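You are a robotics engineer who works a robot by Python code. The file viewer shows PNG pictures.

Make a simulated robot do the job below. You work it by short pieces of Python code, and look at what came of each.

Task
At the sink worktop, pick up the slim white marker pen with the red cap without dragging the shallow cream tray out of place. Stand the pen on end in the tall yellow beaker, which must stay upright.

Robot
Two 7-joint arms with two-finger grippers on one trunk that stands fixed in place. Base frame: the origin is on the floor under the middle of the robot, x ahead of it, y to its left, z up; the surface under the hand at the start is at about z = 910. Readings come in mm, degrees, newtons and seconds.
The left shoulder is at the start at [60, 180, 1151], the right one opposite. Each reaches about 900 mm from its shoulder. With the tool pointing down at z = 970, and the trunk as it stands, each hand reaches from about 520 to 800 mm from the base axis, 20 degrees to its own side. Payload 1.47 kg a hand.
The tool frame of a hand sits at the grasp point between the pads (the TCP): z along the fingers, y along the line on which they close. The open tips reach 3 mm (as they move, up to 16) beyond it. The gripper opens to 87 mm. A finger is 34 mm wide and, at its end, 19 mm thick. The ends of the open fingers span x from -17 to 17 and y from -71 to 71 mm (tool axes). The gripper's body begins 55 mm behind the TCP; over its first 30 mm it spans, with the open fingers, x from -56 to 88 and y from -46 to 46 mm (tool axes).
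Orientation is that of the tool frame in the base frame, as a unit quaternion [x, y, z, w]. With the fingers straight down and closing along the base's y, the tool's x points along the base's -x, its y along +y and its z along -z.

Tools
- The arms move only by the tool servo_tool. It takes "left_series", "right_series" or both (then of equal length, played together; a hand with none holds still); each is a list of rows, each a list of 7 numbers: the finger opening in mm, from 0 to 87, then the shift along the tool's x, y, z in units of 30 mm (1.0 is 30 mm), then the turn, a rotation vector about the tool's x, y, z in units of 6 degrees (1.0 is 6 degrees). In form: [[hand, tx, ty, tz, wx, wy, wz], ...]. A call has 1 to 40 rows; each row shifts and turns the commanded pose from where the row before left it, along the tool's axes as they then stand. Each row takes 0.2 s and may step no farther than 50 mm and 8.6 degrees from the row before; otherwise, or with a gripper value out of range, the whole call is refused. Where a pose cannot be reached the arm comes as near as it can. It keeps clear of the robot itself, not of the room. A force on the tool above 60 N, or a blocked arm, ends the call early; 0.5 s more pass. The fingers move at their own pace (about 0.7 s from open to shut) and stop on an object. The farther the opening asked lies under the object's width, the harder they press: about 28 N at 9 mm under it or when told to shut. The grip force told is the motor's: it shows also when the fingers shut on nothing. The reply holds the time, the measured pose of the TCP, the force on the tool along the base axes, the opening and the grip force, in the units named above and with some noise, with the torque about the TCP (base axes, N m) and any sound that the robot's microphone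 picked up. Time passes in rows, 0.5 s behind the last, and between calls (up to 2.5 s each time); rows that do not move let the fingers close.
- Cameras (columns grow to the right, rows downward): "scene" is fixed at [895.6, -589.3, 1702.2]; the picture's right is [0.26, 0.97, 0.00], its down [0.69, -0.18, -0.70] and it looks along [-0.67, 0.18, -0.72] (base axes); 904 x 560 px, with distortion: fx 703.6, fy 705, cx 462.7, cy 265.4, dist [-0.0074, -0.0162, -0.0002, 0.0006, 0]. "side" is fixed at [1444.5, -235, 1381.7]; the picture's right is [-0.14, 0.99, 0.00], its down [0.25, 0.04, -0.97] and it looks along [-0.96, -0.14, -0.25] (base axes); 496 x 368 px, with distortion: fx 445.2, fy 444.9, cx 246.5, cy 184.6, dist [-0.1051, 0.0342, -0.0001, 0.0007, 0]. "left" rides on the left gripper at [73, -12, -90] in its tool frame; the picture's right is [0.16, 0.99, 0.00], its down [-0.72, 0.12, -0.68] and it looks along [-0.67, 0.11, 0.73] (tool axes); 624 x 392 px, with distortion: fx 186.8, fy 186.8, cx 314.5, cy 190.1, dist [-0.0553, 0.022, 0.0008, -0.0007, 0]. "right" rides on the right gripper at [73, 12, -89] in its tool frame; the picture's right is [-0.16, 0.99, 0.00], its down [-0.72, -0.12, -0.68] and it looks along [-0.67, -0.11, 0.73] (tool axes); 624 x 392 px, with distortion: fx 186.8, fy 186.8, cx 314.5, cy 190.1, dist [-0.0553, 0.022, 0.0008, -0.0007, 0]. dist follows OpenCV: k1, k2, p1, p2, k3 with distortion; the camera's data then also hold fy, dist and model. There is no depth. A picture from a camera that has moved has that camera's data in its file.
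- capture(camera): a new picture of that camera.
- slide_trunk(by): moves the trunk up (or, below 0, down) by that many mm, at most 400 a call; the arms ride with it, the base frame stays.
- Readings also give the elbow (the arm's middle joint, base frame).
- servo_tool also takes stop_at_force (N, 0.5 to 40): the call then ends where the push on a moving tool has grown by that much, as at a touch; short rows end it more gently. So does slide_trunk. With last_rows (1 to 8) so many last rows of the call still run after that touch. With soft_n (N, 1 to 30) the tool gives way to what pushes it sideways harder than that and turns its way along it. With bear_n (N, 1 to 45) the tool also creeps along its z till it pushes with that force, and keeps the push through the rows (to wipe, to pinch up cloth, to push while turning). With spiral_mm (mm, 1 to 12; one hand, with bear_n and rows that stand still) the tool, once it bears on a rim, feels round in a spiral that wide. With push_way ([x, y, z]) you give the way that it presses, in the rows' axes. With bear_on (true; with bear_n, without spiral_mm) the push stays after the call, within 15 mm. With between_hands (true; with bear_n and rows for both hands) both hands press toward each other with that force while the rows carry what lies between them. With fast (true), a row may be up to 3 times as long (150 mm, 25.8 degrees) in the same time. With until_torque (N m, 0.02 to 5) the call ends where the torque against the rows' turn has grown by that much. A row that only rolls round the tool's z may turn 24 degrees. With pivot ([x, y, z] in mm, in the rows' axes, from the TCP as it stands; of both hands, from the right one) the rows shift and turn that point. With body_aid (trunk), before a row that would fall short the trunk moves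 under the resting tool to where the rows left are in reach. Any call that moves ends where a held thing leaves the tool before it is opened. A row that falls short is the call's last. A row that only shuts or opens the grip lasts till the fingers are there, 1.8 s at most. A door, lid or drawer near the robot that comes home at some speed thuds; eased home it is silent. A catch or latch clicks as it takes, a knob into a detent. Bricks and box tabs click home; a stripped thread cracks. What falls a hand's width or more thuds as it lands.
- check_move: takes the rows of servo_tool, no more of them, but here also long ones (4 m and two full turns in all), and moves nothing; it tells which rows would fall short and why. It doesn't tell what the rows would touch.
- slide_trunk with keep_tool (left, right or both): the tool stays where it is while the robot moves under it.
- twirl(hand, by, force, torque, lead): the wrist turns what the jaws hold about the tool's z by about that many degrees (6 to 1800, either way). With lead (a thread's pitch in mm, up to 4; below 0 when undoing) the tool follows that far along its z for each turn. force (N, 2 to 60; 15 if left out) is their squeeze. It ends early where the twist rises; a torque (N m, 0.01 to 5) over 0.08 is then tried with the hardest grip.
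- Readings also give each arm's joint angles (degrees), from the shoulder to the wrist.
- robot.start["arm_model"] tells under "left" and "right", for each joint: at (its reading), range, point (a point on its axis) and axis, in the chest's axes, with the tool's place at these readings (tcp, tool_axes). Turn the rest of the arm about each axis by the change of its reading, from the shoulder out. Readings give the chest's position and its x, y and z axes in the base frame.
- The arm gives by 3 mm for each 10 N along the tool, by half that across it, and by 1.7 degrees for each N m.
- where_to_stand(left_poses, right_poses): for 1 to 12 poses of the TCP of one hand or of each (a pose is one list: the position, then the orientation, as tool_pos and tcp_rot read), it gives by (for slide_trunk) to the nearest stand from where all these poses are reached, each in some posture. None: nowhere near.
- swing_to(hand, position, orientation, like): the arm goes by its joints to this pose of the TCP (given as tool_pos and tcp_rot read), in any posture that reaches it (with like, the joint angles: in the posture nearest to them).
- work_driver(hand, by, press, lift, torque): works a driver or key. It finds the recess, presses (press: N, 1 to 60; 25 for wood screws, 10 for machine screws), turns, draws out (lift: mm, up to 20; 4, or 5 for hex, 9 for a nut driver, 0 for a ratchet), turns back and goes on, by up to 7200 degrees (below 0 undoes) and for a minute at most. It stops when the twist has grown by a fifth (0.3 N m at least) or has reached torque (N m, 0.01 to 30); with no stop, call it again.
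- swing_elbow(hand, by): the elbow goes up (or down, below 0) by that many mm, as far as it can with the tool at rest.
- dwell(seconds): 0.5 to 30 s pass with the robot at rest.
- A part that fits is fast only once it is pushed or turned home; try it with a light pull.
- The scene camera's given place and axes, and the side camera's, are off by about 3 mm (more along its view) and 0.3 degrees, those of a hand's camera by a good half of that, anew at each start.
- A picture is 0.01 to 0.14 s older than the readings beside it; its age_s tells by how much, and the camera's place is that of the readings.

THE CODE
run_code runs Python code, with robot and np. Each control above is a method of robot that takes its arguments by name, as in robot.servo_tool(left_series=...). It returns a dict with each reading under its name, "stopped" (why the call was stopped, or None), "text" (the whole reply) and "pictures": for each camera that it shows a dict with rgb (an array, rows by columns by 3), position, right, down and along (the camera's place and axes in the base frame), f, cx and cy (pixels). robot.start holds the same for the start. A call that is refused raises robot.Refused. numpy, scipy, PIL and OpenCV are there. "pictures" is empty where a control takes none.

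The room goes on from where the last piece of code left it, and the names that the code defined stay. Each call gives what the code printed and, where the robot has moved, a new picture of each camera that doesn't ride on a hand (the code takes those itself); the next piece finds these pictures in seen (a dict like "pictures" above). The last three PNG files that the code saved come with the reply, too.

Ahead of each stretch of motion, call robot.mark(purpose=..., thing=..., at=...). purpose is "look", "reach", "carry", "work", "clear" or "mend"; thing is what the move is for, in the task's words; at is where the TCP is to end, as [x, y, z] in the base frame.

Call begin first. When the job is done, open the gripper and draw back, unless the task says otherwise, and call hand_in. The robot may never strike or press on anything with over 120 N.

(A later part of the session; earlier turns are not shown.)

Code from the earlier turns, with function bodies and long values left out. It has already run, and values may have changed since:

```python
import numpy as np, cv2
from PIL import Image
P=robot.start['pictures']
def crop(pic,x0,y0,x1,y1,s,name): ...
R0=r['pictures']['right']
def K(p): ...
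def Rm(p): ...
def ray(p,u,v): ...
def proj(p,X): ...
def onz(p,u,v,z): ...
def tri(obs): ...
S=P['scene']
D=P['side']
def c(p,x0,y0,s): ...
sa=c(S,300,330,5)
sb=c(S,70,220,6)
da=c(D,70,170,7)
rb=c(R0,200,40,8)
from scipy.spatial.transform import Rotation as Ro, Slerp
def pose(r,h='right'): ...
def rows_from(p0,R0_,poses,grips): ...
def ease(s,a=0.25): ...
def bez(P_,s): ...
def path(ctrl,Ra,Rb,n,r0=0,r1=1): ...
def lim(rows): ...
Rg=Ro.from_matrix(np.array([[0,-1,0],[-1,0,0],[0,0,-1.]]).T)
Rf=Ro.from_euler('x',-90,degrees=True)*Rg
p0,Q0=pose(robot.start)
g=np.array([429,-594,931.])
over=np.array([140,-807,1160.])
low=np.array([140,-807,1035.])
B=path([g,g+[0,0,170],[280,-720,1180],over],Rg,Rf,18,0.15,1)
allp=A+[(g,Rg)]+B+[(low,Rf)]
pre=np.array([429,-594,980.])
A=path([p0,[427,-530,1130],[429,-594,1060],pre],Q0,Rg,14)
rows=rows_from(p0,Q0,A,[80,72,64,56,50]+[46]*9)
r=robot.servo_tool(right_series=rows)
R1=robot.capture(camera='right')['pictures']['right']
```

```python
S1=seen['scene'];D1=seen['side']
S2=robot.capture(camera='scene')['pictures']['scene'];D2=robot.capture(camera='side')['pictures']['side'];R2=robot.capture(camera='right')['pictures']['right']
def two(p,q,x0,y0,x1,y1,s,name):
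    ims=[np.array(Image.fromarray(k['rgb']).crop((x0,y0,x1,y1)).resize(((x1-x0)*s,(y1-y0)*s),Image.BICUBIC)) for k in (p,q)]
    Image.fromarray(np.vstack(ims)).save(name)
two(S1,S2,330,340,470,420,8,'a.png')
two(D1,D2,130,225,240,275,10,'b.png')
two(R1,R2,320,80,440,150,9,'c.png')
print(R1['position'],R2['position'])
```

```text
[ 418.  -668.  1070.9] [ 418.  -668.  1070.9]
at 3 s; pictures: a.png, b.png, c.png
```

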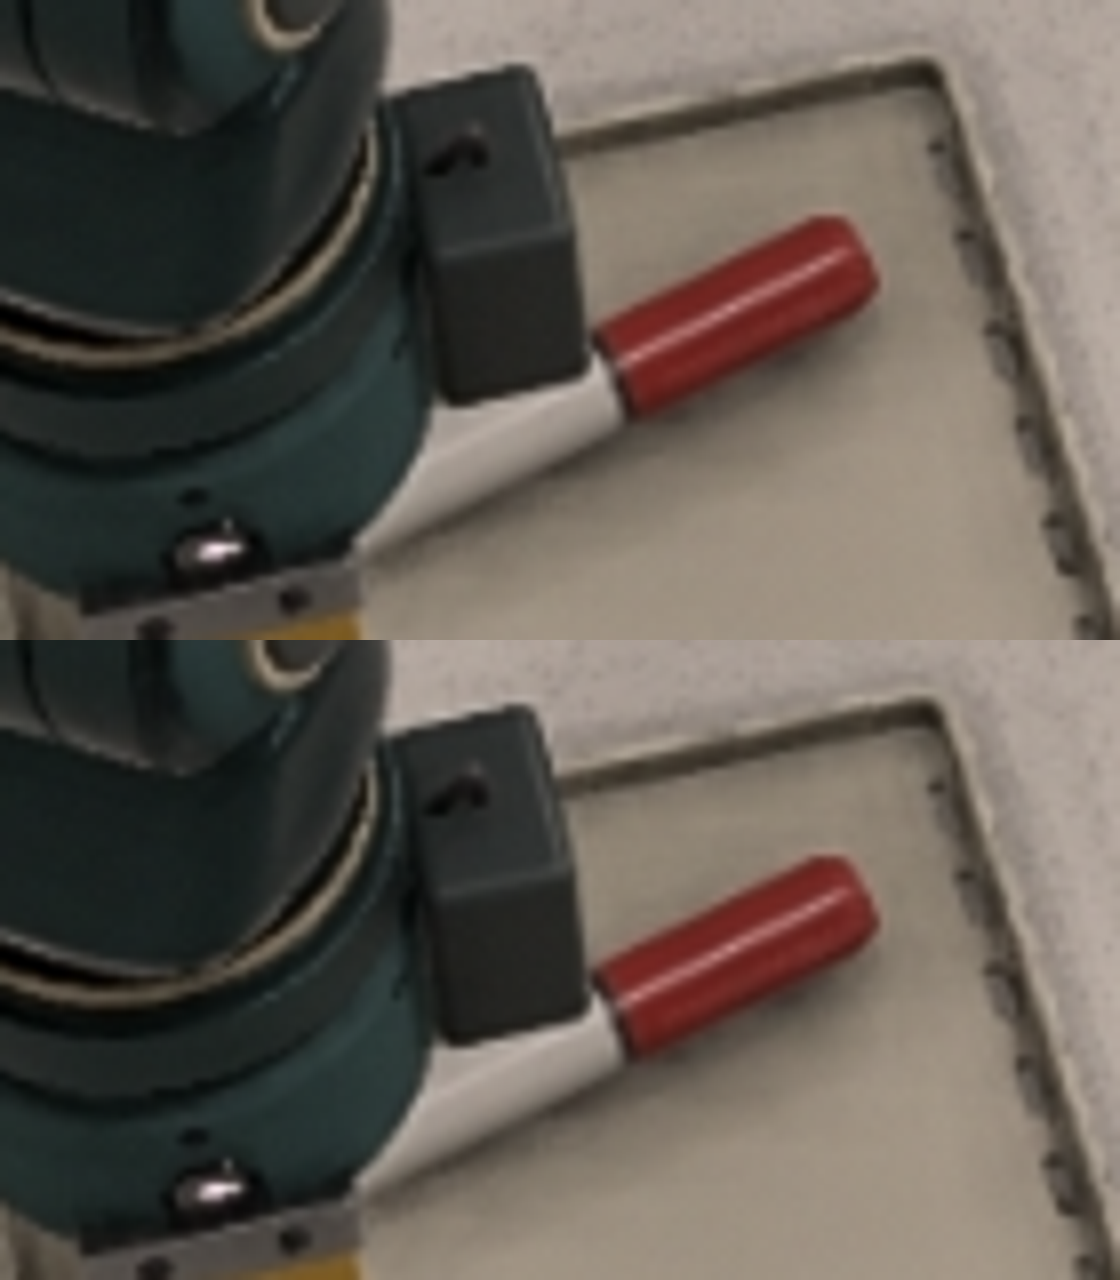

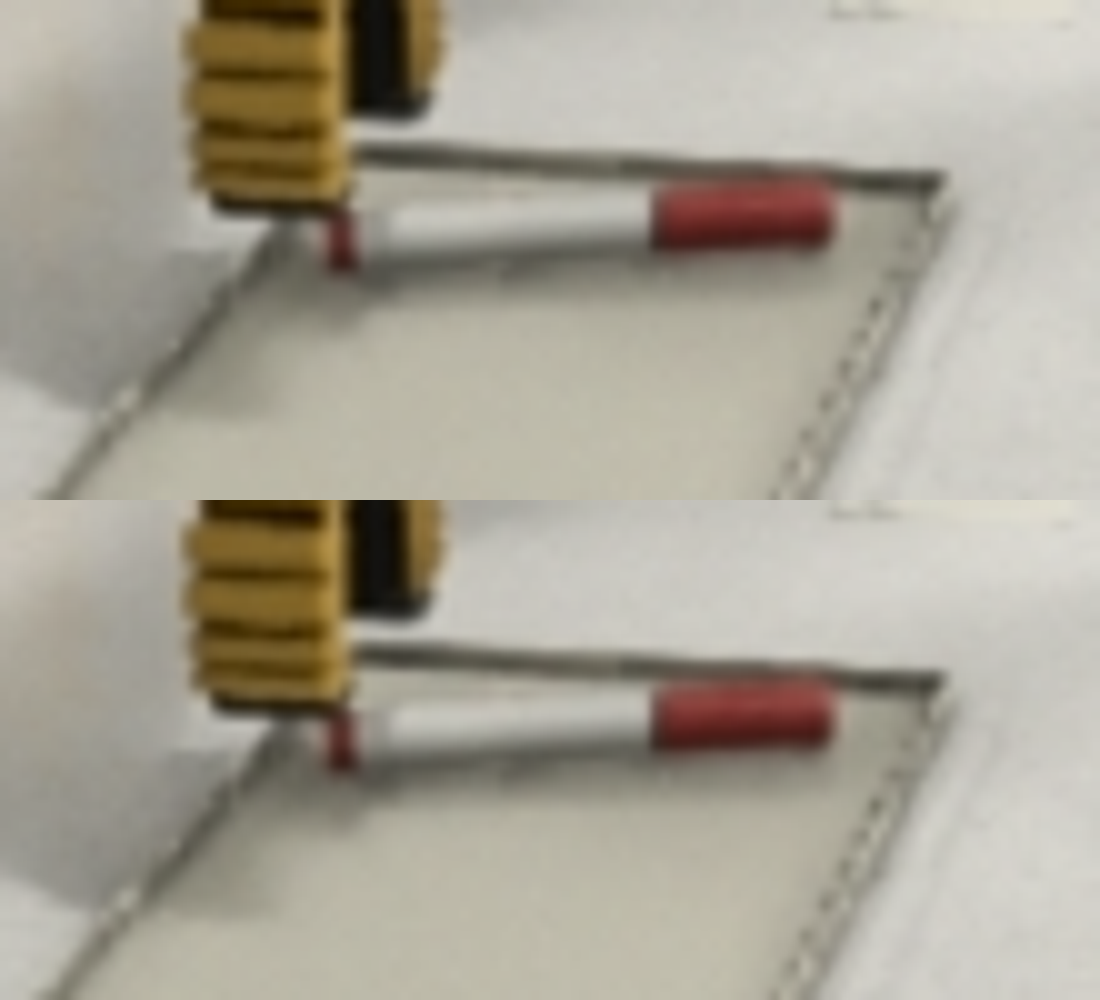

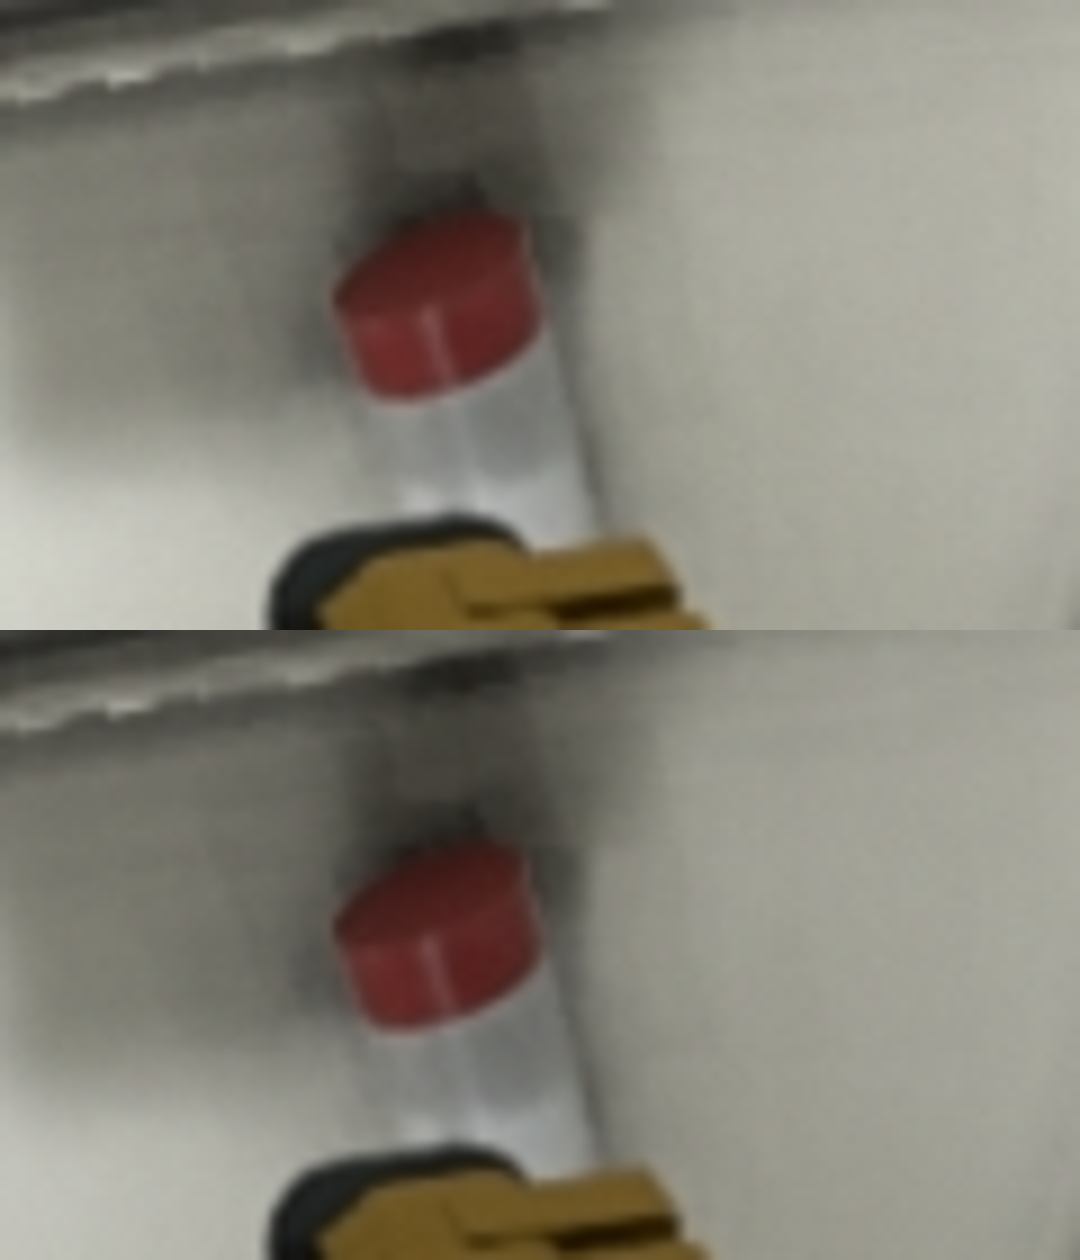

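```python
s1=c(S1,330,340,8);d1=c(D1,130,225,10);r1=c(R1,320,80,9);r1f=c(R1,0,0,2);r0f=c(R0,0,0,2)
print('tail',tri([r1(430,262),d1(329,242)]),[onz(*r1(430,262),z) for z in (920,922,924)])
print('cap',tri([s1(864,246),d1(836,213)]),onz(*s1(864,246),922))
print('ring',tri([s1(609,377),d1(655,219)]),onz(*s1(609,377),922))
print('old: scene on z922',onz(*sa(253,580),922),onz(*sa(784,462),922),' hand',onz(*rb(390,400),922),onz(*rb(946,302),922))
print('corner near-left',tri([r1f(336,240),rb(503,845)]),tri([r1f(336,240),sa(254,1088)]),tri([r1f(336,240),da(438,754)]))
print('corner far-left',tri([r1f(953,127),r0f(420,13)]),tri([r1f(953,127),sa(127,208)]),tri([r1f(953,127),da(666,487)]))
print('barrel edges', onz(*r1(333,297),922),onz(*r1(527,228),922), onz(*r1(400,520),922), onz(*r1(603,525),922))
o,da_=ray(*r1(333,297));_,db_=ray(*r1(527,228));print('diam',np.linalg.norm(da_-db_)*np.linalg.norm(onz(*r1(430,262),922)-o))
crop(R1,150,40,500,240,4,'c.png')
```

```text
tail (array([ 386.4, -612.4,  922.4]), [1.8, 1.8]) [array([ 384.88, -609.86,  920.  ]), array([ 385.32, -610.63,  922.  ]), array([ 385.76, -611.4 ,  924.  ])]
cap (array([ 348.1, -481.2,  923.8]), [2.9, 2.9]) [ 345.03 -478.25  922.  ]
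ring (array([ 363.6, -527.7,  925.3]), [2.5, 2.5]) [ 359.88 -525.23  922.  ]
old: scene on z922 [ 427.73 -609.38  922.  ] [ 428.97 -473.7   922.  ]  hand [ 428.15 -614.33  922.  ] [ 429.32 -477.91  922.  ]
corner near-left (array([ 549.7, -628.7,  919.6]), [0.9, 0.9]) (array([ 551.3, -628.1,  916.7]), [0.4, 0.4]) (array([ 552.2, -630.1,  916.8]), [2.7, 2.7])
corner far-left (array([ 306.7, -629. ,  915.3]), [0.6, 0.6]) (array([ 299.7, -626.4,  908.2]), [2.1, 2.1]) (array([ 311.8, -631.1,  919.8]), [1.5, 1.5])
barrel edges [ 393.75 -608.83  922.  ] [ 377.07 -612.31  922.  ] [ 387.67 -586.18  922.  ] [ 368.06 -582.66  922.  ]
diam 16.883468762762263
at 3 s; pictures: c.png
```

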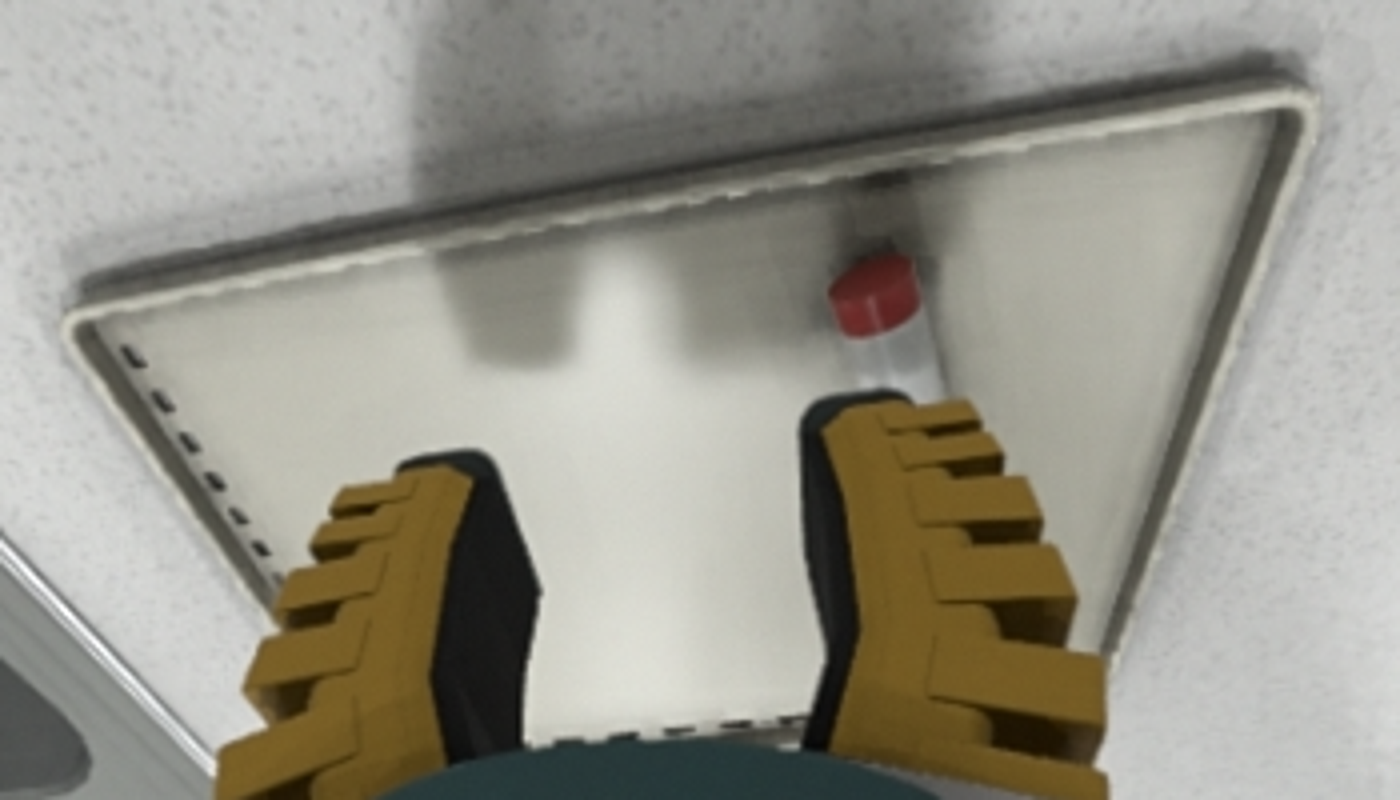

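```python
yaw=16.4
u=np.array([-np.sin(np.radians(yaw)),np.cos(np.radians(yaw)),0])
tail=np.array([385.2,-610.8,921.])
g=tail+20*u; g[2]=933
Rg2=Ro.from_euler('z',yaw,degrees=True)*Rg
p1,Q1=pose(r)
A=path([p1,[g[0],g[1],980],[g[0],g[1],975],[g[0],g[1],965],g],Q1,Rg2,9,0,0.6)
for q,Q in A: print(q)
rows=rows_from(p1,Q1,A,[40]*9)
print(lim(rows),robot.check_move(right_series=rows)['text'])
robot.mark(purpose='reach',thing='slim white marker pen with the red cap',at=g.tolist())
r=robot.servo_tool(right_series=rows)
print(r['text'])
R3=robot.capture(camera='right')['pictures']['right']
crop(R3,180,60,440,250,5,'c.png')
D3=robot.capture(camera='side')['pictures']['side']
crop(D3,130,215,240,275,10,'b.png')
```

```text
[ 424.81 -594.4   979.27]
[ 408.97 -593.43  979.02]
[ 393.63 -592.48  977.37]
[ 385.17 -591.96  973.91]
[ 381.26 -591.72  968.24]
[ 379.86 -591.63  959.72]
[ 379.57 -591.61  947.72]
[ 379.55 -591.61  937.07]
[ 379.55 -591.61  933.  ]
(np.float64(15.877235948861653), np.float64(3.8342708502124676)) every row is in reach
clock: 5.4
left_tool_pos: [455.1, -91.3, 1230.2]
left_tcp_rot: [0.0, 1.0, -0.001, 0.0]
left_ft_force: [0.4, 0.0, 0.2]
left_moment: [-0.01, 0.03, -0.01]
left_grip_width: 86.9
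left_finger_force: 0.0
left_joint angles: [-39.1, 30.2, 3.1, 89.1, -16.9, 75.1, 48.4]
left_elbow: [225.7, 151.6, 1473.9]
right_tool_pos: [378.9, -591.0, 932.1]
right_tcp_rot: [0.801, -0.599, 0.004, -0.001]
right_ft_force: [-0.3, -0.3, 0.3]
right_moment: [0.03, 0.0, 0.04]
right_grip_width: 41.9
right_finger_force: 4.5
right_joint angles: [53.0, 30.8, 2.5, 97.2, -22.5, 37.8, -141.4]
right_elbow: [192.2, -442.8, 1366.5]
right joints allow a turn about the tool's z of: [360.0, -50.0]
trunk travel left (down, up): [-150.0, 80.0]
chest position: [31.1, 0.8, 1150.9]
chest axes: [[1.0, 0.0, -0.0001], [0.0, 1.0, 0.0], [0.0001, 0.0, 1.0]]
at 5 s; pictures: scene, side, c.png, b.png
```

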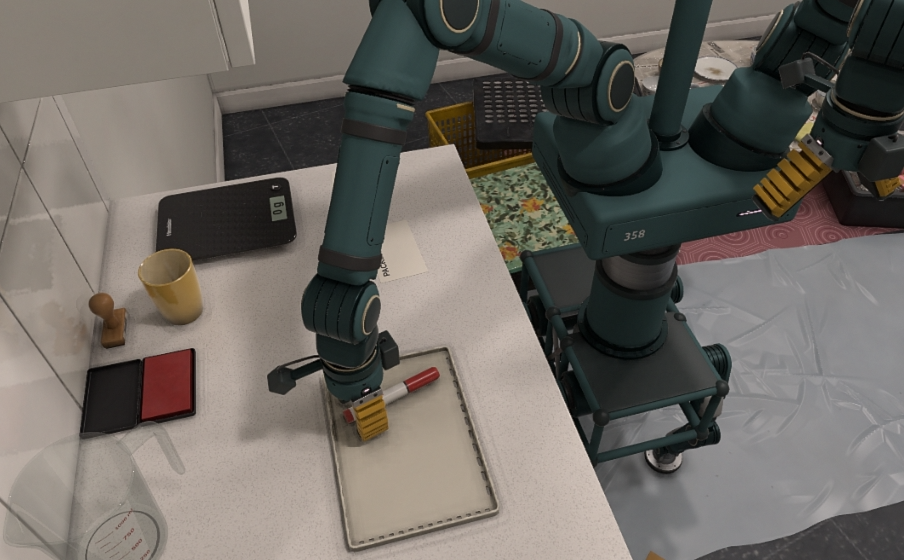

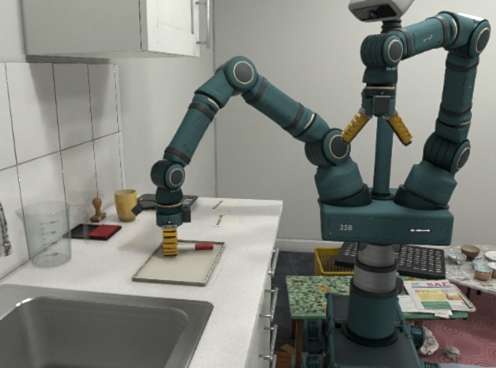

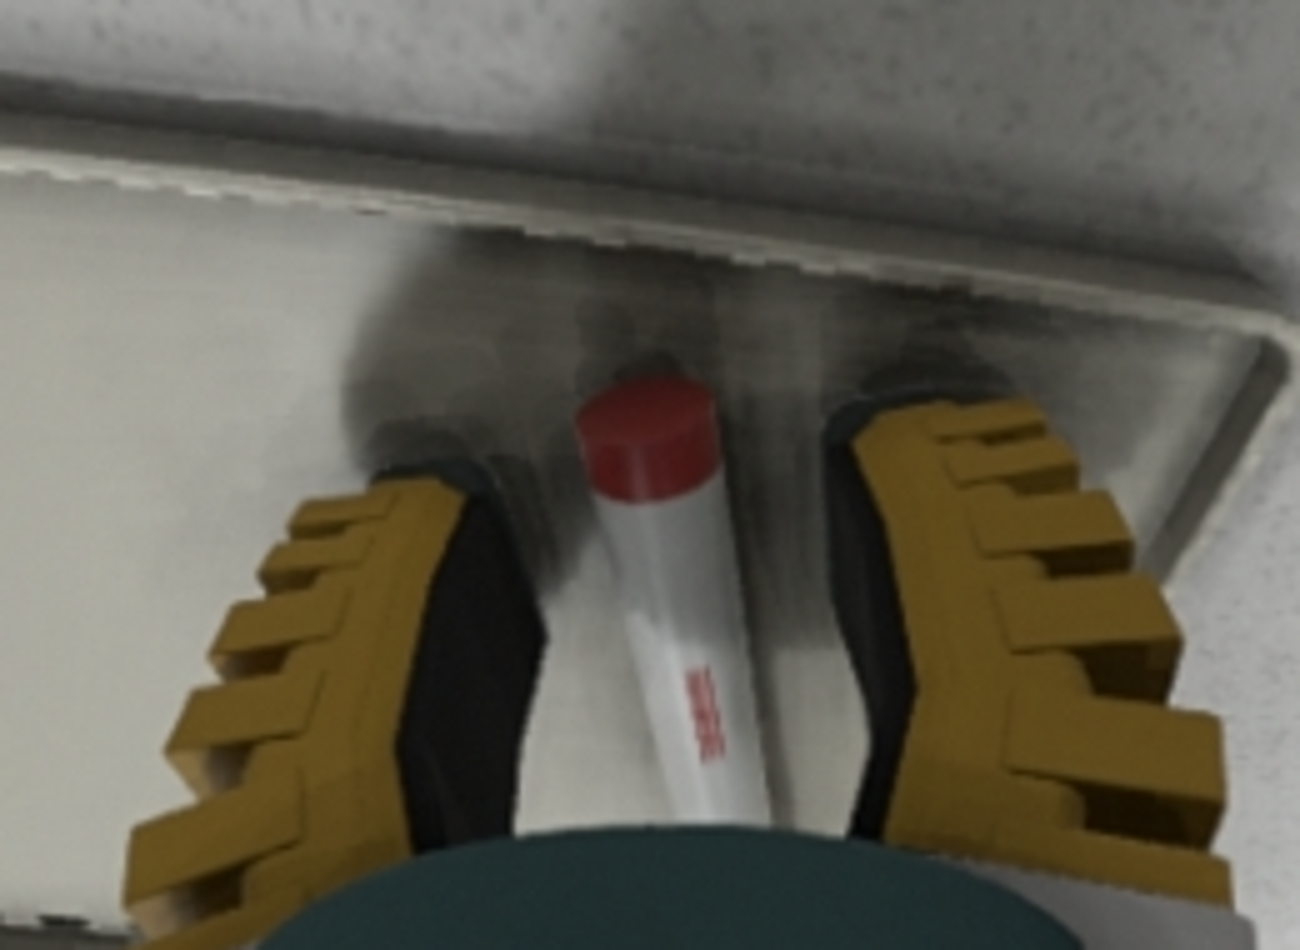

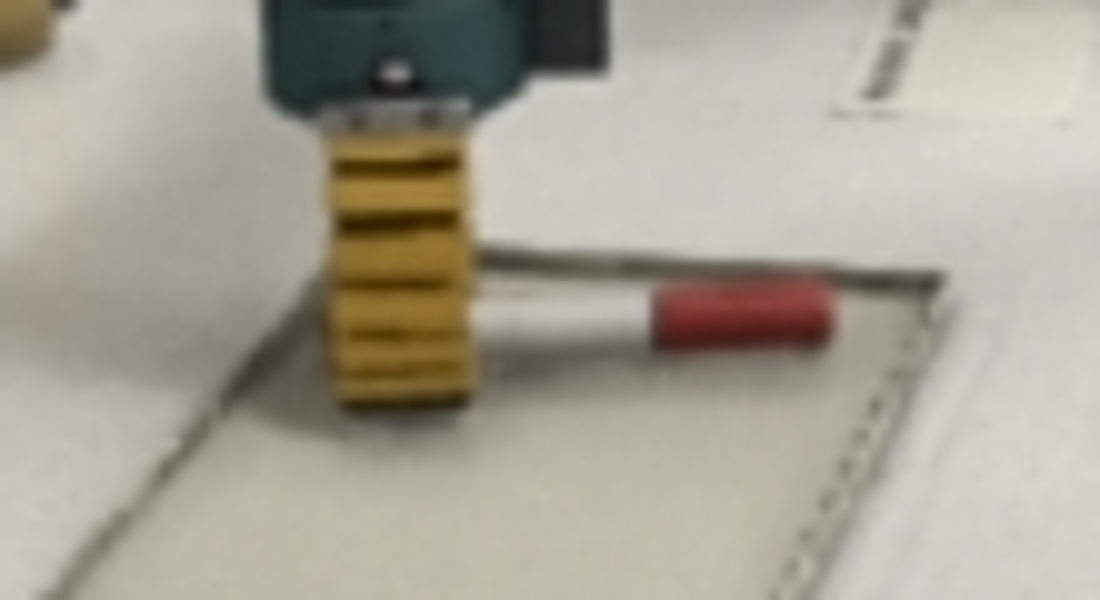

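```python
r3=c(R3,180,60,5)
p2,Q2=pose(r)
T,e=tri([r3(645,410),r1(430,262)]);print(T,e,Q2.inv().apply(T-p2))
# depth from apparent width at both views
o,a_=ray(*r3(576,420));_,b_=ray(*r3(714,397));o3,m3=ray(*r3(645,410))
k3=np.linalg.norm(a_-b_);o1,a1=ray(*r1(333,297));_,b1=ray(*r1(527,228));k1=np.linalg.norm(a1-b1)
for z in (918,920,922,924):
    X3=onz(*r3(645,410),z);X1=onz(*r1(430,262),z)
    print(z,X3,X1,k3*np.linalg.norm(X3-o3),k1*np.linalg.norm(X1-o1))
print(Q2.inv().apply(onz(*r3(722,825),921)-p2))
```

```text
[ 385.  -610.1  921.8] [0.5, 0.5] [19.99 -0.39 10.41]
918 [ 384.61 -607.71  918.  ] [ 384.44 -609.09  918.  ] 17.169504952116835 17.337020643561786
920 [ 384.67 -608.77  920.  ] [ 384.88 -609.86  920.  ] 16.84121613850084 17.110244703162024
922 [ 384.73 -609.83  922.  ] [ 385.32 -610.63  922.  ] 16.512927324884835 16.883468762762263
924 [ 384.79 -610.88  924.  ] [ 385.76 -611.4   924.  ] 16.18463851126884 16.656692822362505
[-62.48  -1.12  10.78]
at 5 s; pictures: none, as the robot has not moved
```

```python
robot.mark(purpose='reach',thing='slim white marker pen with the red cap',at=(p2+[0,0,-2]).tolist())
r=robot.servo_tool(right_series=[[26,0,-0.4/30,2/30,0,0,0],[4,0,0,0,0,0,0]])
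print(r['text'])
R4=robot.capture(camera='right')['pictures']['right']
crop(R4,180,60,440,250,5,'c.png')
```

```text
clock: 6.9
left_tool_pos: [454.9, -91.2, 1230.2]
left_tcp_rot: [0.0, 1.0, -0.001, 0.0]
left_ft_force: [0.4, -0.4, 0.0]
left_moment: [0.01, 0.0, 0.0]
left_grip_width: 86.9
left_finger_force: 0.0
left_joint angles: [-39.1, 30.3, 3.1, 89.1, -16.9, 75.1, 48.4]
left_elbow: [225.7, 151.6, 1473.9]
right_tool_pos: [378.2, -591.2, 931.1]
right_tcp_rot: [0.801, -0.599, 0.005, 0.0]
right_ft_force: [0.1, -0.8, 3.1]
right_moment: [0.04, 0.0, 0.02]
right_grip_width: 11.9
right_finger_force: 20.4
right_joint angles: [53.0, 30.9, 2.5, 97.2, -22.6, 37.6, -141.4]
right_elbow: [191.7, -441.6, 1366.0]
right joints allow a turn about the tool's z of: [360.0, -50.0]
trunk travel left (down, up): [-150.0, 80.0]
chest position: [30.9, 0.9, 1150.9]
chest axes: [[1.0, 0.0, 0.0001], [0.0, 1.0, -0.0001], [-0.0001, 0.0001, 1.0]]
at 7 s; pictures: scene, side, c.png
```

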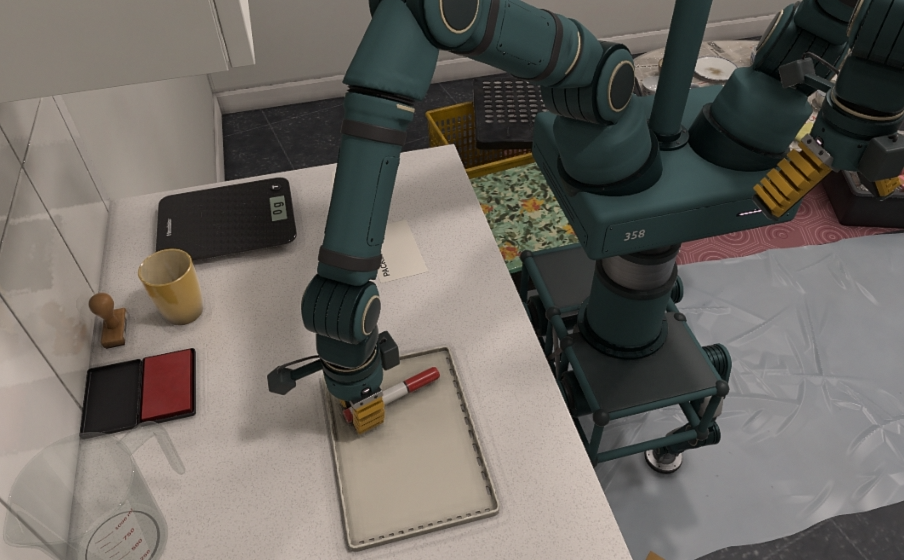

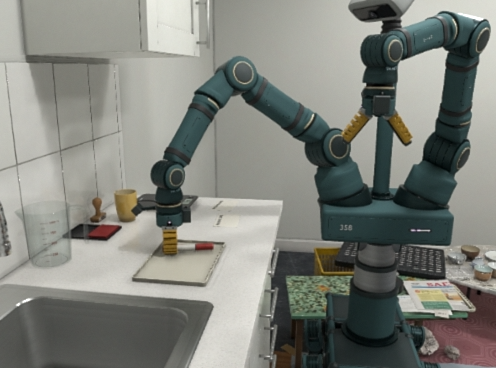

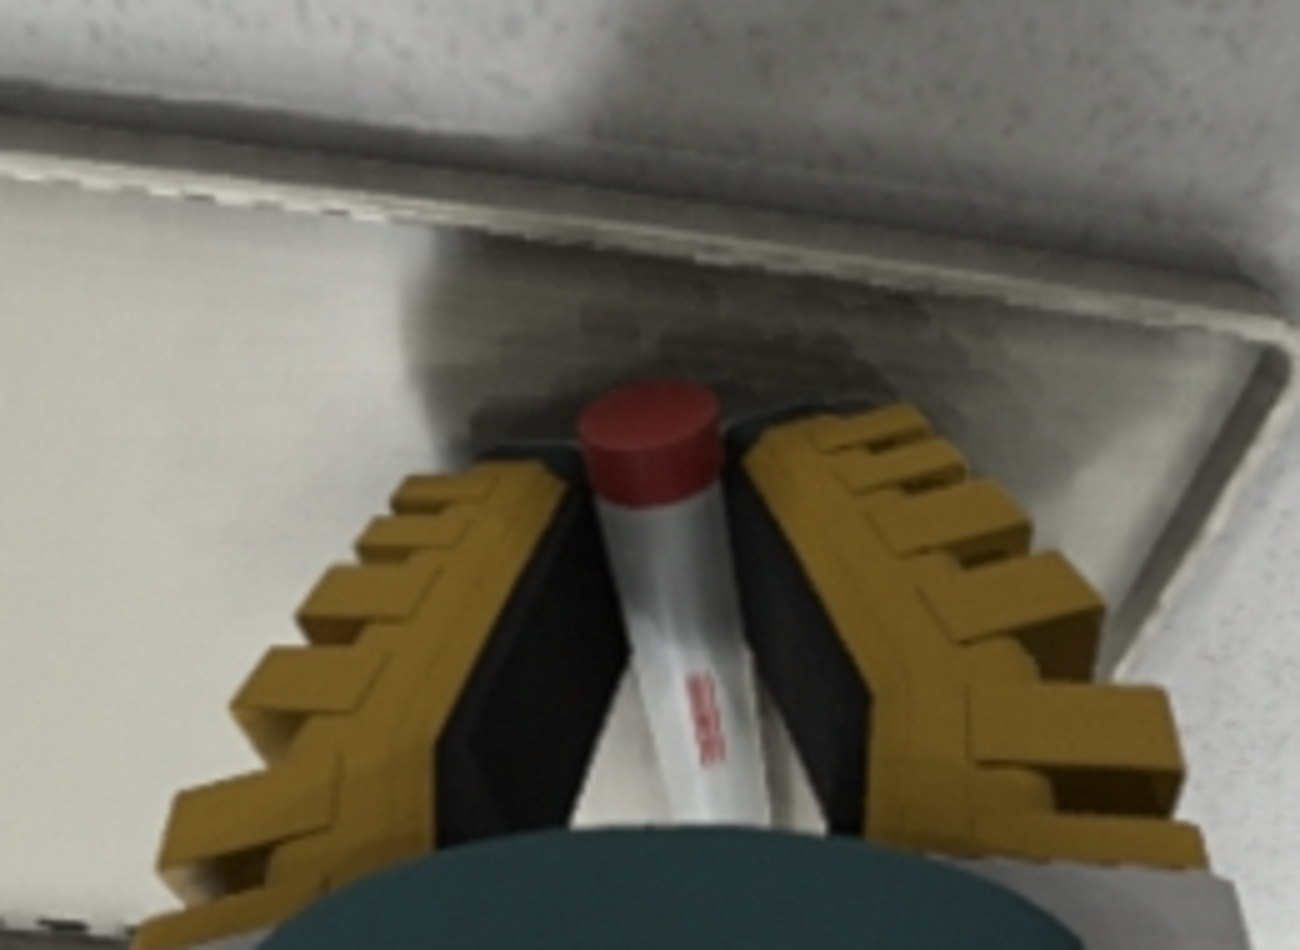

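```python
M=robot.start['arm_model']['right'];chest=np.array(r['chest position'])
def fk(q):
    R=np.eye(3);t=np.zeros(3);pts=[];axs=[]
    for i in range(7):
        a=np.array(M['axis'][i]);a=a/np.linalg.norm(a);p=np.array(M['point'][i])
        pts.append(R@p+t+chest);axs.append(R@a)
        Ri=Ro.from_rotvec(a*np.radians(q[i]-M['at'][i])).as_matrix()
        t=t+R@(p-Ri@p);R=R@Ri
    return R@np.array(M['tcp'])+t+chest,Ro.from_matrix(R@np.array(M['tool_axes']).T),np.array(pts),np.array(axs)
q=np.array(r['right_joint angles']);print(fk(q)[0],fk(q)[1].as_quat())
def sim(q,poses):
    q=q.copy()
    for P_,Q_ in poses:
        for it in range(60):
            p,R,pts,axs=fk(q)
            e=np.r_[(P_-p)/300,(Q_*R.inv()).as_rotvec()]
            J=np.vstack([np.cross(axs,p-pts).T/300,axs.T])
            dq=J.T@np.linalg.solve(J@J.T+1e-4*np.eye(6),e); q+=np.degrees(dq)*0.3
        cap=P_+Q_.apply([-116.5,0,9.5])
        print(P_.round(0),'cap',cap.round(0),'q',q.round(0),'elb',pts[3].round(0))
p3,Q3=pose(r)
fy=8
Rf=Ro.from_euler('z',fy,degrees=True)*Ro.from_euler('x',-90,degrees=True)*Rg
bk=np.array([140,-816.,0])
over=bk-Rf.apply([0,0,9.5]);over[2]=1150
B=path([p3,p3+[0,0,130],[330,-620,1130],[170,-760,1180],over],Q3,Rf,19,0.16,0.95)
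sim(q,B+[(over-[0,0,120],Rf)])
rows=rows_from(p3,Q3,B,[2]*len(B));print(lim(rows),robot.check_move(right_series=rows)['text'])
```

```text
[ 380.54 -590.33  931.76] [ 0.8  -0.6   0.01  0.  ]
[ 378. -591.  935.] cap [ 345. -480.  924.] q [  53.   30.    3.   97.  -22.   38. -142.] elb [ 192. -442. 1369.]
[ 378. -591.  946.] cap [ 345. -480.  936.] q [  53.   29.    3.   97.  -22.   39. -142.] elb [ 188. -439. 1375.]
[ 377. -592.  964.] cap [ 344. -480.  954.] q [  53.   27.    3.   98.  -22.   41. -142.] elb [ 182. -433. 1385.]
[ 374. -594.  988.] cap [ 341. -483.  975.] q [  53.   24.    3.   98.  -22.   42. -142.] elb [ 173. -424. 1398.]
[ 367. -599. 1015.] cap [ 335. -488.  995.] q [  52.   20.    2.  100.  -24.   41. -141.] elb [ 161. -409. 1417.]
[ 357. -607. 1042.] cap [ 326. -498. 1010.] q [  50.   16.    0.  104.  -29.   38. -136.] elb [ 147. -392. 1436.]
[ 342. -617. 1066.] cap [ 314. -514. 1019.] q [  48.   11.   -3.  108.  -37.   33. -129.] elb [ 131. -374. 1452.]
[ 325. -631. 1087.] cap [ 299. -534. 1027.] q [  46.    7.   -6.  111.  -48.   29. -120.] elb [ 116. -359. 1464.]
[ 304. -648. 1106.] cap [ 281. -560. 1033.] q [  45.    4.   -9.  115.  -63.   25. -108.] elb [ 101. -348. 1473.]
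[ 281. -668. 1122.] cap [ 261. -589. 1038.] q [ 46.   2. -12. 117. -83.  21. -91.] elb [  89. -340. 1478.]
[ 257. -689. 1135.] cap [ 240. -621. 1041.] q [  47.    0.  -14.  119. -109.   20.  -68.] elb [  81. -336. 1481.]
[ 231. -712. 1146.] cap [ 217. -656. 1044.] q [  50.    0.  -16.  120. -136.   22.  -43.] elb [  78. -338. 1480.]
[ 206. -735. 1153.] cap [ 196. -693. 1045.] q [  53.    2.  -18.  121. -158.   27.  -23.] elb [  80. -345. 1476.]
[ 182. -758. 1157.] cap [ 175. -730. 1044.] q [  57.    5.  -19.  120. -171.   35.  -10.] elb [  86. -359. 1468.]
[ 163. -778. 1158.] cap [ 159. -764. 1042.] q [  60.    8.  -21.  119. -178.   45.   -2.] elb [  94. -379. 1456.]
[ 150. -792. 1156.] cap [ 149. -791. 1039.] q [  62.   12.  -21.  117. -180.   54.    2.] elb [ 101. -398. 1441.]
[ 143. -801. 1153.] cap [ 144. -807. 1036.] q [  64.   15.  -21.  116. -181.   59.    4.] elb [ 106. -411. 1430.]
[ 140. -805. 1151.] cap [ 141. -815. 1034.] q [  64.   17.  -22.  115. -181.   61.    5.] elb [ 108. -417. 1425.]
[ 139. -807. 1150.] cap [ 140. -816. 1034.] q [  64.   17.  -22.  115. -182.   61.    5.] elb [ 108. -418. 1424.]
[ 139. -807. 1030.] cap [ 140. -816.  914.] q [  67.   34.  -20.  112. -179.   74.    8.] elb [ 139. -483. 1339.]
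(np.float64(35.772935099904444), np.float64(7.484867394139399)) every row is in reach
at 7 s; pictures: scene, side
```

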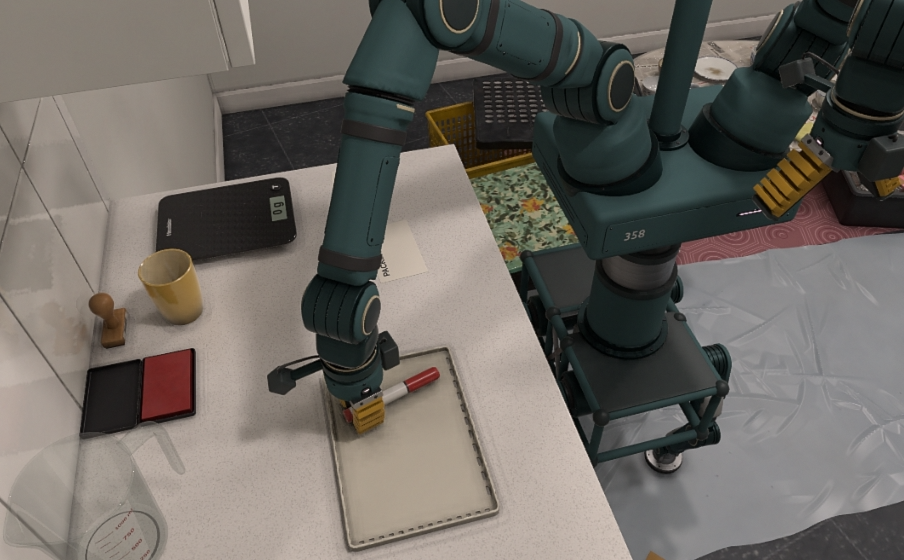

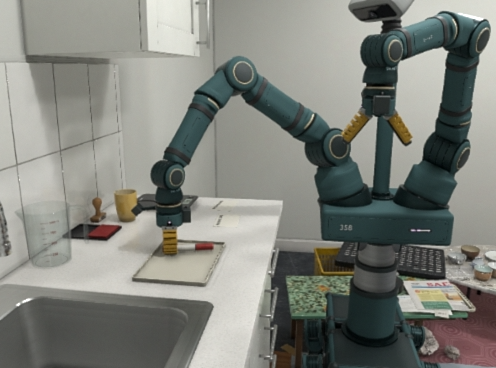

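```python
def ik(q,P_,Q_,n=200):
    q=np.array(q,float)
    for it in range(n):
        p,R,pts,axs=fk(q)
        e=np.r_[(P_-p)/300,(Q_*R.inv()).as_rotvec()]
        J=np.vstack([np.cross(axs,p-pts).T/300,axs.T])
        q+=np.degrees(J.T@np.linalg.solve(J@J.T+1e-4*np.eye(6),e))*0.3
    return q
A0=path([p0,[427,-530,1130],[429,-594,1060],pre],Q0,Rg,14)
qq=np.array(robot.start['right_joint angles'])
for P_,Q_ in A0: qq=ik(qq,P_,Q_,40)
print('min-norm prediction of first move',qq,'actual [46.1, 31.1, 0.2, 87.8, -18.8, 48.0, -124.7]')
for fy in (8,16,24,32):
    Rf=Ro.from_euler('z',fy,degrees=True)*Ro.from_euler('x',-90,degrees=True)*Rg
    over=bk-Rf.apply([0,0,9.5]);over[2]=1150
    for q3 in (-20,-10,0,10):
        qf=ik([80+q3,17,q3,115,-10,-60,-170],over,Rf)
        ql=ik(qf,over-[0,0,120],Rf)
        print(fy,qf.round(0),fk(qf)[2][3].round(0),ql.round(0))
```

```text
min-norm prediction of first move [  46.41   30.89    0.41   88.22  -19.03   47.77 -124.84] actual [46.1, 31.1, 0.2, 87.8, -18.8, 48.0, -124.7]
8 [  63.   17.  -24.  115.   -2.  -61. -174.] [ 112. -418. 1424.] [  66.   35.  -22.  112.    1.  -74. -171.]
8 [  71.   16.  -13.  115.   -2.  -61. -178.] [  96. -419. 1424.] [  73.   33.  -13.  112.   -0.  -74. -175.]
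8 [  80.   16.   -3.  115.   -2.  -61. -181.] [  82. -421. 1424.] [  81.   33.   -3.  112.   -2.  -74. -180.]
8 [  89.   16.    7.  115.   -2.  -61. -184.] [  68. -423. 1424.] [  89.   33.    6.  111.   -3.  -74. -185.]
16 [  66.   17.  -24.  114.  -15.  -63. -167.] [ 104. -422. 1421.] [  69.   35.  -22.  111.  -10.  -76. -166.]
16 [  75.   16.  -14.  114.  -15.  -62. -170.] [  88. -422. 1423.] [  77.   33.  -13.  111.  -12.  -75. -171.]
16 [  84.   16.   -4.  114.  -15.  -61. -173.] [  74. -423. 1423.] [  84.   33.   -4.  111.  -13.  -74. -175.]
16 [  92.   16.    6.  114.  -15.  -60. -176.] [  60. -424. 1423.] [  92.   33.    6.  111.  -15.  -73. -180.]
24 [  70.   18.  -25.  112.  -27.  -65. -159.] [  97. -428. 1417.] [  73.   35.  -23.  109.  -21.  -78. -162.]
24 [  78.   17.  -14.  112.  -27.  -64. -162.] [  81. -428. 1418.] [  80.   34.  -14.  109.  -23.  -76. -166.]
24 [  87.   17.   -4.  112.  -28.  -63. -165.] [  66. -428. 1419.] [  87.   33.   -4.  109.  -25.  -75. -171.]
24 [  95.   17.    6.  112.  -28.  -62. -168.] [  51. -427. 1419.] [  95.   33.    6.  109.  -26.  -73. -175.]
32 [  73.   20.  -25.  109.  -38.  -69. -153.] [  91. -436. 1409.] [  76.   36.  -23.  106.  -31.  -81. -158.]
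32 [  81.   19.  -15.  109.  -39.  -67. -155.] [  75. -435. 1412.] [  83.   35.  -14.  106.  -33.  -78. -162.]
32 [  90.   18.   -5.  109.  -39.  -66. -158.] [  59. -434. 1413.] [  90.   34.   -4.  106.  -36.  -76. -166.]
32 [  98.   18.    6.  109.  -40.  -64. -160.] [  43. -433. 1413.] [  97.   34.    5.  106.  -38.  -73. -169.]
at 7 s; pictures: none, as the robot has not moved
```

```python
q0=ik(r['right_joint angles'],p3,Q3)
def fine(q,pa,Qa,poses,m=6):
    out=[]
    for P_,Q_ in poses:
        sl=Slerp([0,1],Ro.concatenate([Qa,Q_]))
        for j in range(1,m+1): q=ik(q,pa+(P_-pa)*j/m,sl(j/m),14)
        out.append(q);pa,Qa=P_,Q_
    return np.array(out)
fy=28
Rf=Ro.from_euler('z',fy,degrees=True)*Ro.from_euler('x',-90,degrees=True)*Rg
over=bk-Rf.apply([0,0,9.5]);over[2]=1150
H=130
qa=ik(q0,p3+[0,0,H],Q3)
qf=ik([78,17,-14,112,-30,-64,-160],over,Rf)
n=20
for it in range(3):
    B=[]
    for i in range(1,n+1):
        s=i/n
        a=float(ease((s-0.12)/0.88,0.22)); l=float(ease(s/0.45,0.4))
        P_,Q_,_,_=fk(qa+(qf-qa)*a)
        B.append((P_-[0,0,H*(1-l)],Q_))
    qs=fine(q0,p3,Q3,B);qf=ik(qs[-1],over,Rf);print(qf.round(0))
for (P_,Q_),qq in zip(B,qs):
    print(P_.round(0),'cap',(P_+Q_.apply([-116.5,0,9.5])).round(0),'cam',(P_+Q_.apply([110,0,-110])).round(0),qq.round(0),fk(qq)[2][3].round(0))
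print(ik(qs[-1],over-[0,0,120],Rf))
rows=rows_from(p3,Q3,B,[2]*len(B));print(lim(rows),robot.check_move(right_series=rows+[[2,-4,0,0,0,0,0]])['text'])
```

```text
[  80.   18.  -14.  111.  -33.  -66. -159.]
[  80.   18.  -14.  111.  -33.  -66. -159.]
[  81.   18.  -14.  111.  -33.  -65. -159.]
[ 378. -591.  934.] cap [ 345. -480.  924.] cam [ 408. -696. 1045.] [  53.   30.    3.   97.  -22.   38. -142.] [ 192. -442. 1368.]
[ 378. -591.  944.] cap [ 345. -480.  934.] cam [ 408. -696. 1055.] [  53.   29.    3.   97.  -22.   39. -142.] [ 189. -439. 1374.]
[ 378. -593.  961.] cap [ 345. -481.  950.] cam [ 408. -697. 1072.] [  53.   28.    3.   98.  -22.   40. -142.] [ 183. -434. 1383.]
[ 376. -601.  980.] cap [ 344. -490.  966.] cam [ 403. -703. 1095.] [  54.   25.    3.   98.  -22.   41. -143.] [ 175. -428. 1393.]
[ 371. -618.  999.] cap [ 341. -507.  978.] cam [ 393. -713. 1120.] [  55.   23.    3.   98.  -22.   39. -144.] [ 165. -423. 1403.]
[ 364. -642. 1016.] cap [ 336. -533.  984.] cam [ 378. -728. 1145.] [  56.   21.    3.   98.  -22.   35. -145.] [ 154. -418. 1411.]
[ 352. -671. 1028.] cap [ 328. -565.  984.] cam [ 358. -743. 1166.] [  58.   19.    2.   99.  -23.   28. -146.] [ 144. -416. 1417.]
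[ 338. -698. 1037.] cap [ 317. -598.  981.] cam [ 336. -756. 1181.] [  61.   18.    1.   99.  -24.   21. -147.] [ 135. -416. 1420.]
[ 323. -724. 1042.] cap [ 305. -630.  974.] cam [ 313. -766. 1191.] [  63.   18.   -0.  100.  -25.   13. -148.] [ 129. -417. 1420.]
[ 306. -747. 1046.] cap [ 291. -661.  968.] cam [ 289. -773. 1198.] [  64.   18.   -2.  102.  -26.    4. -149.] [ 124. -420. 1419.]
[ 287. -767. 1053.] cap [ 276. -690.  965.] cam [ 264. -776. 1206.] [  65.   18.   -5.  103.  -27.   -5. -150.] [ 120. -421. 1419.]
[ 267. -784. 1062.] cap [ 259. -717.  966.] cam [ 239. -776. 1214.] [  67.   18.   -7.  104.  -28.  -13. -151.] [ 115. -423. 1418.]
[ 247. -797. 1073.] cap [ 241. -741.  970.] cam [ 213. -773. 1223.] [  69.   18.   -8.  105.  -28.  -22. -153.] [ 109. -425. 1417.]
[ 225. -807. 1086.] cap [ 222. -763.  977.] cam [ 188. -767. 1231.] [  71.   18.   -9.  106.  -29.  -31. -154.] [ 103. -427. 1417.]
[ 203. -813. 1100.] cap [ 202. -782.  987.] cam [ 162. -757. 1239.] [  73.   18.  -10.  107.  -30.  -39. -155.] [  96. -428. 1416.]
[ 181. -815. 1116.] cap [ 182. -797. 1000.] cam [ 136. -745. 1247.] [  76.   18.  -11.  109.  -31.  -48. -157.] [  90. -430. 1416.]
[ 161. -814. 1130.] cap [ 164. -807. 1014.] cam [ 113. -731. 1253.] [  78.   18.  -12.  110.  -32.  -56. -158.] [  84. -430. 1416.]
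[ 147. -811. 1141.] cap [ 150. -813. 1024.] cam [  97. -720. 1257.] [  79.   18.  -13.  110.  -33.  -61. -158.] [  80. -431. 1416.]
[ 138. -809. 1148.] cap [ 143. -815. 1031.] cam [  87. -713. 1259.] [  80.   18.  -13.  111.  -33.  -64. -159.] [  77. -431. 1416.]
[ 136. -808. 1150.] cap [ 140. -816. 1034.] cam [  84. -710. 1260.] [  81.   18.  -14.  111.  -33.  -65. -159.] [  76. -431. 1416.]
[  82.09   34.31  -12.63  107.5   -28.5   -77.07 -164.56]
(np.float64(33.319183042833416), np.float64(6.74417198700719)) every row is in reach
at 7 s; pictures: scene, side
```

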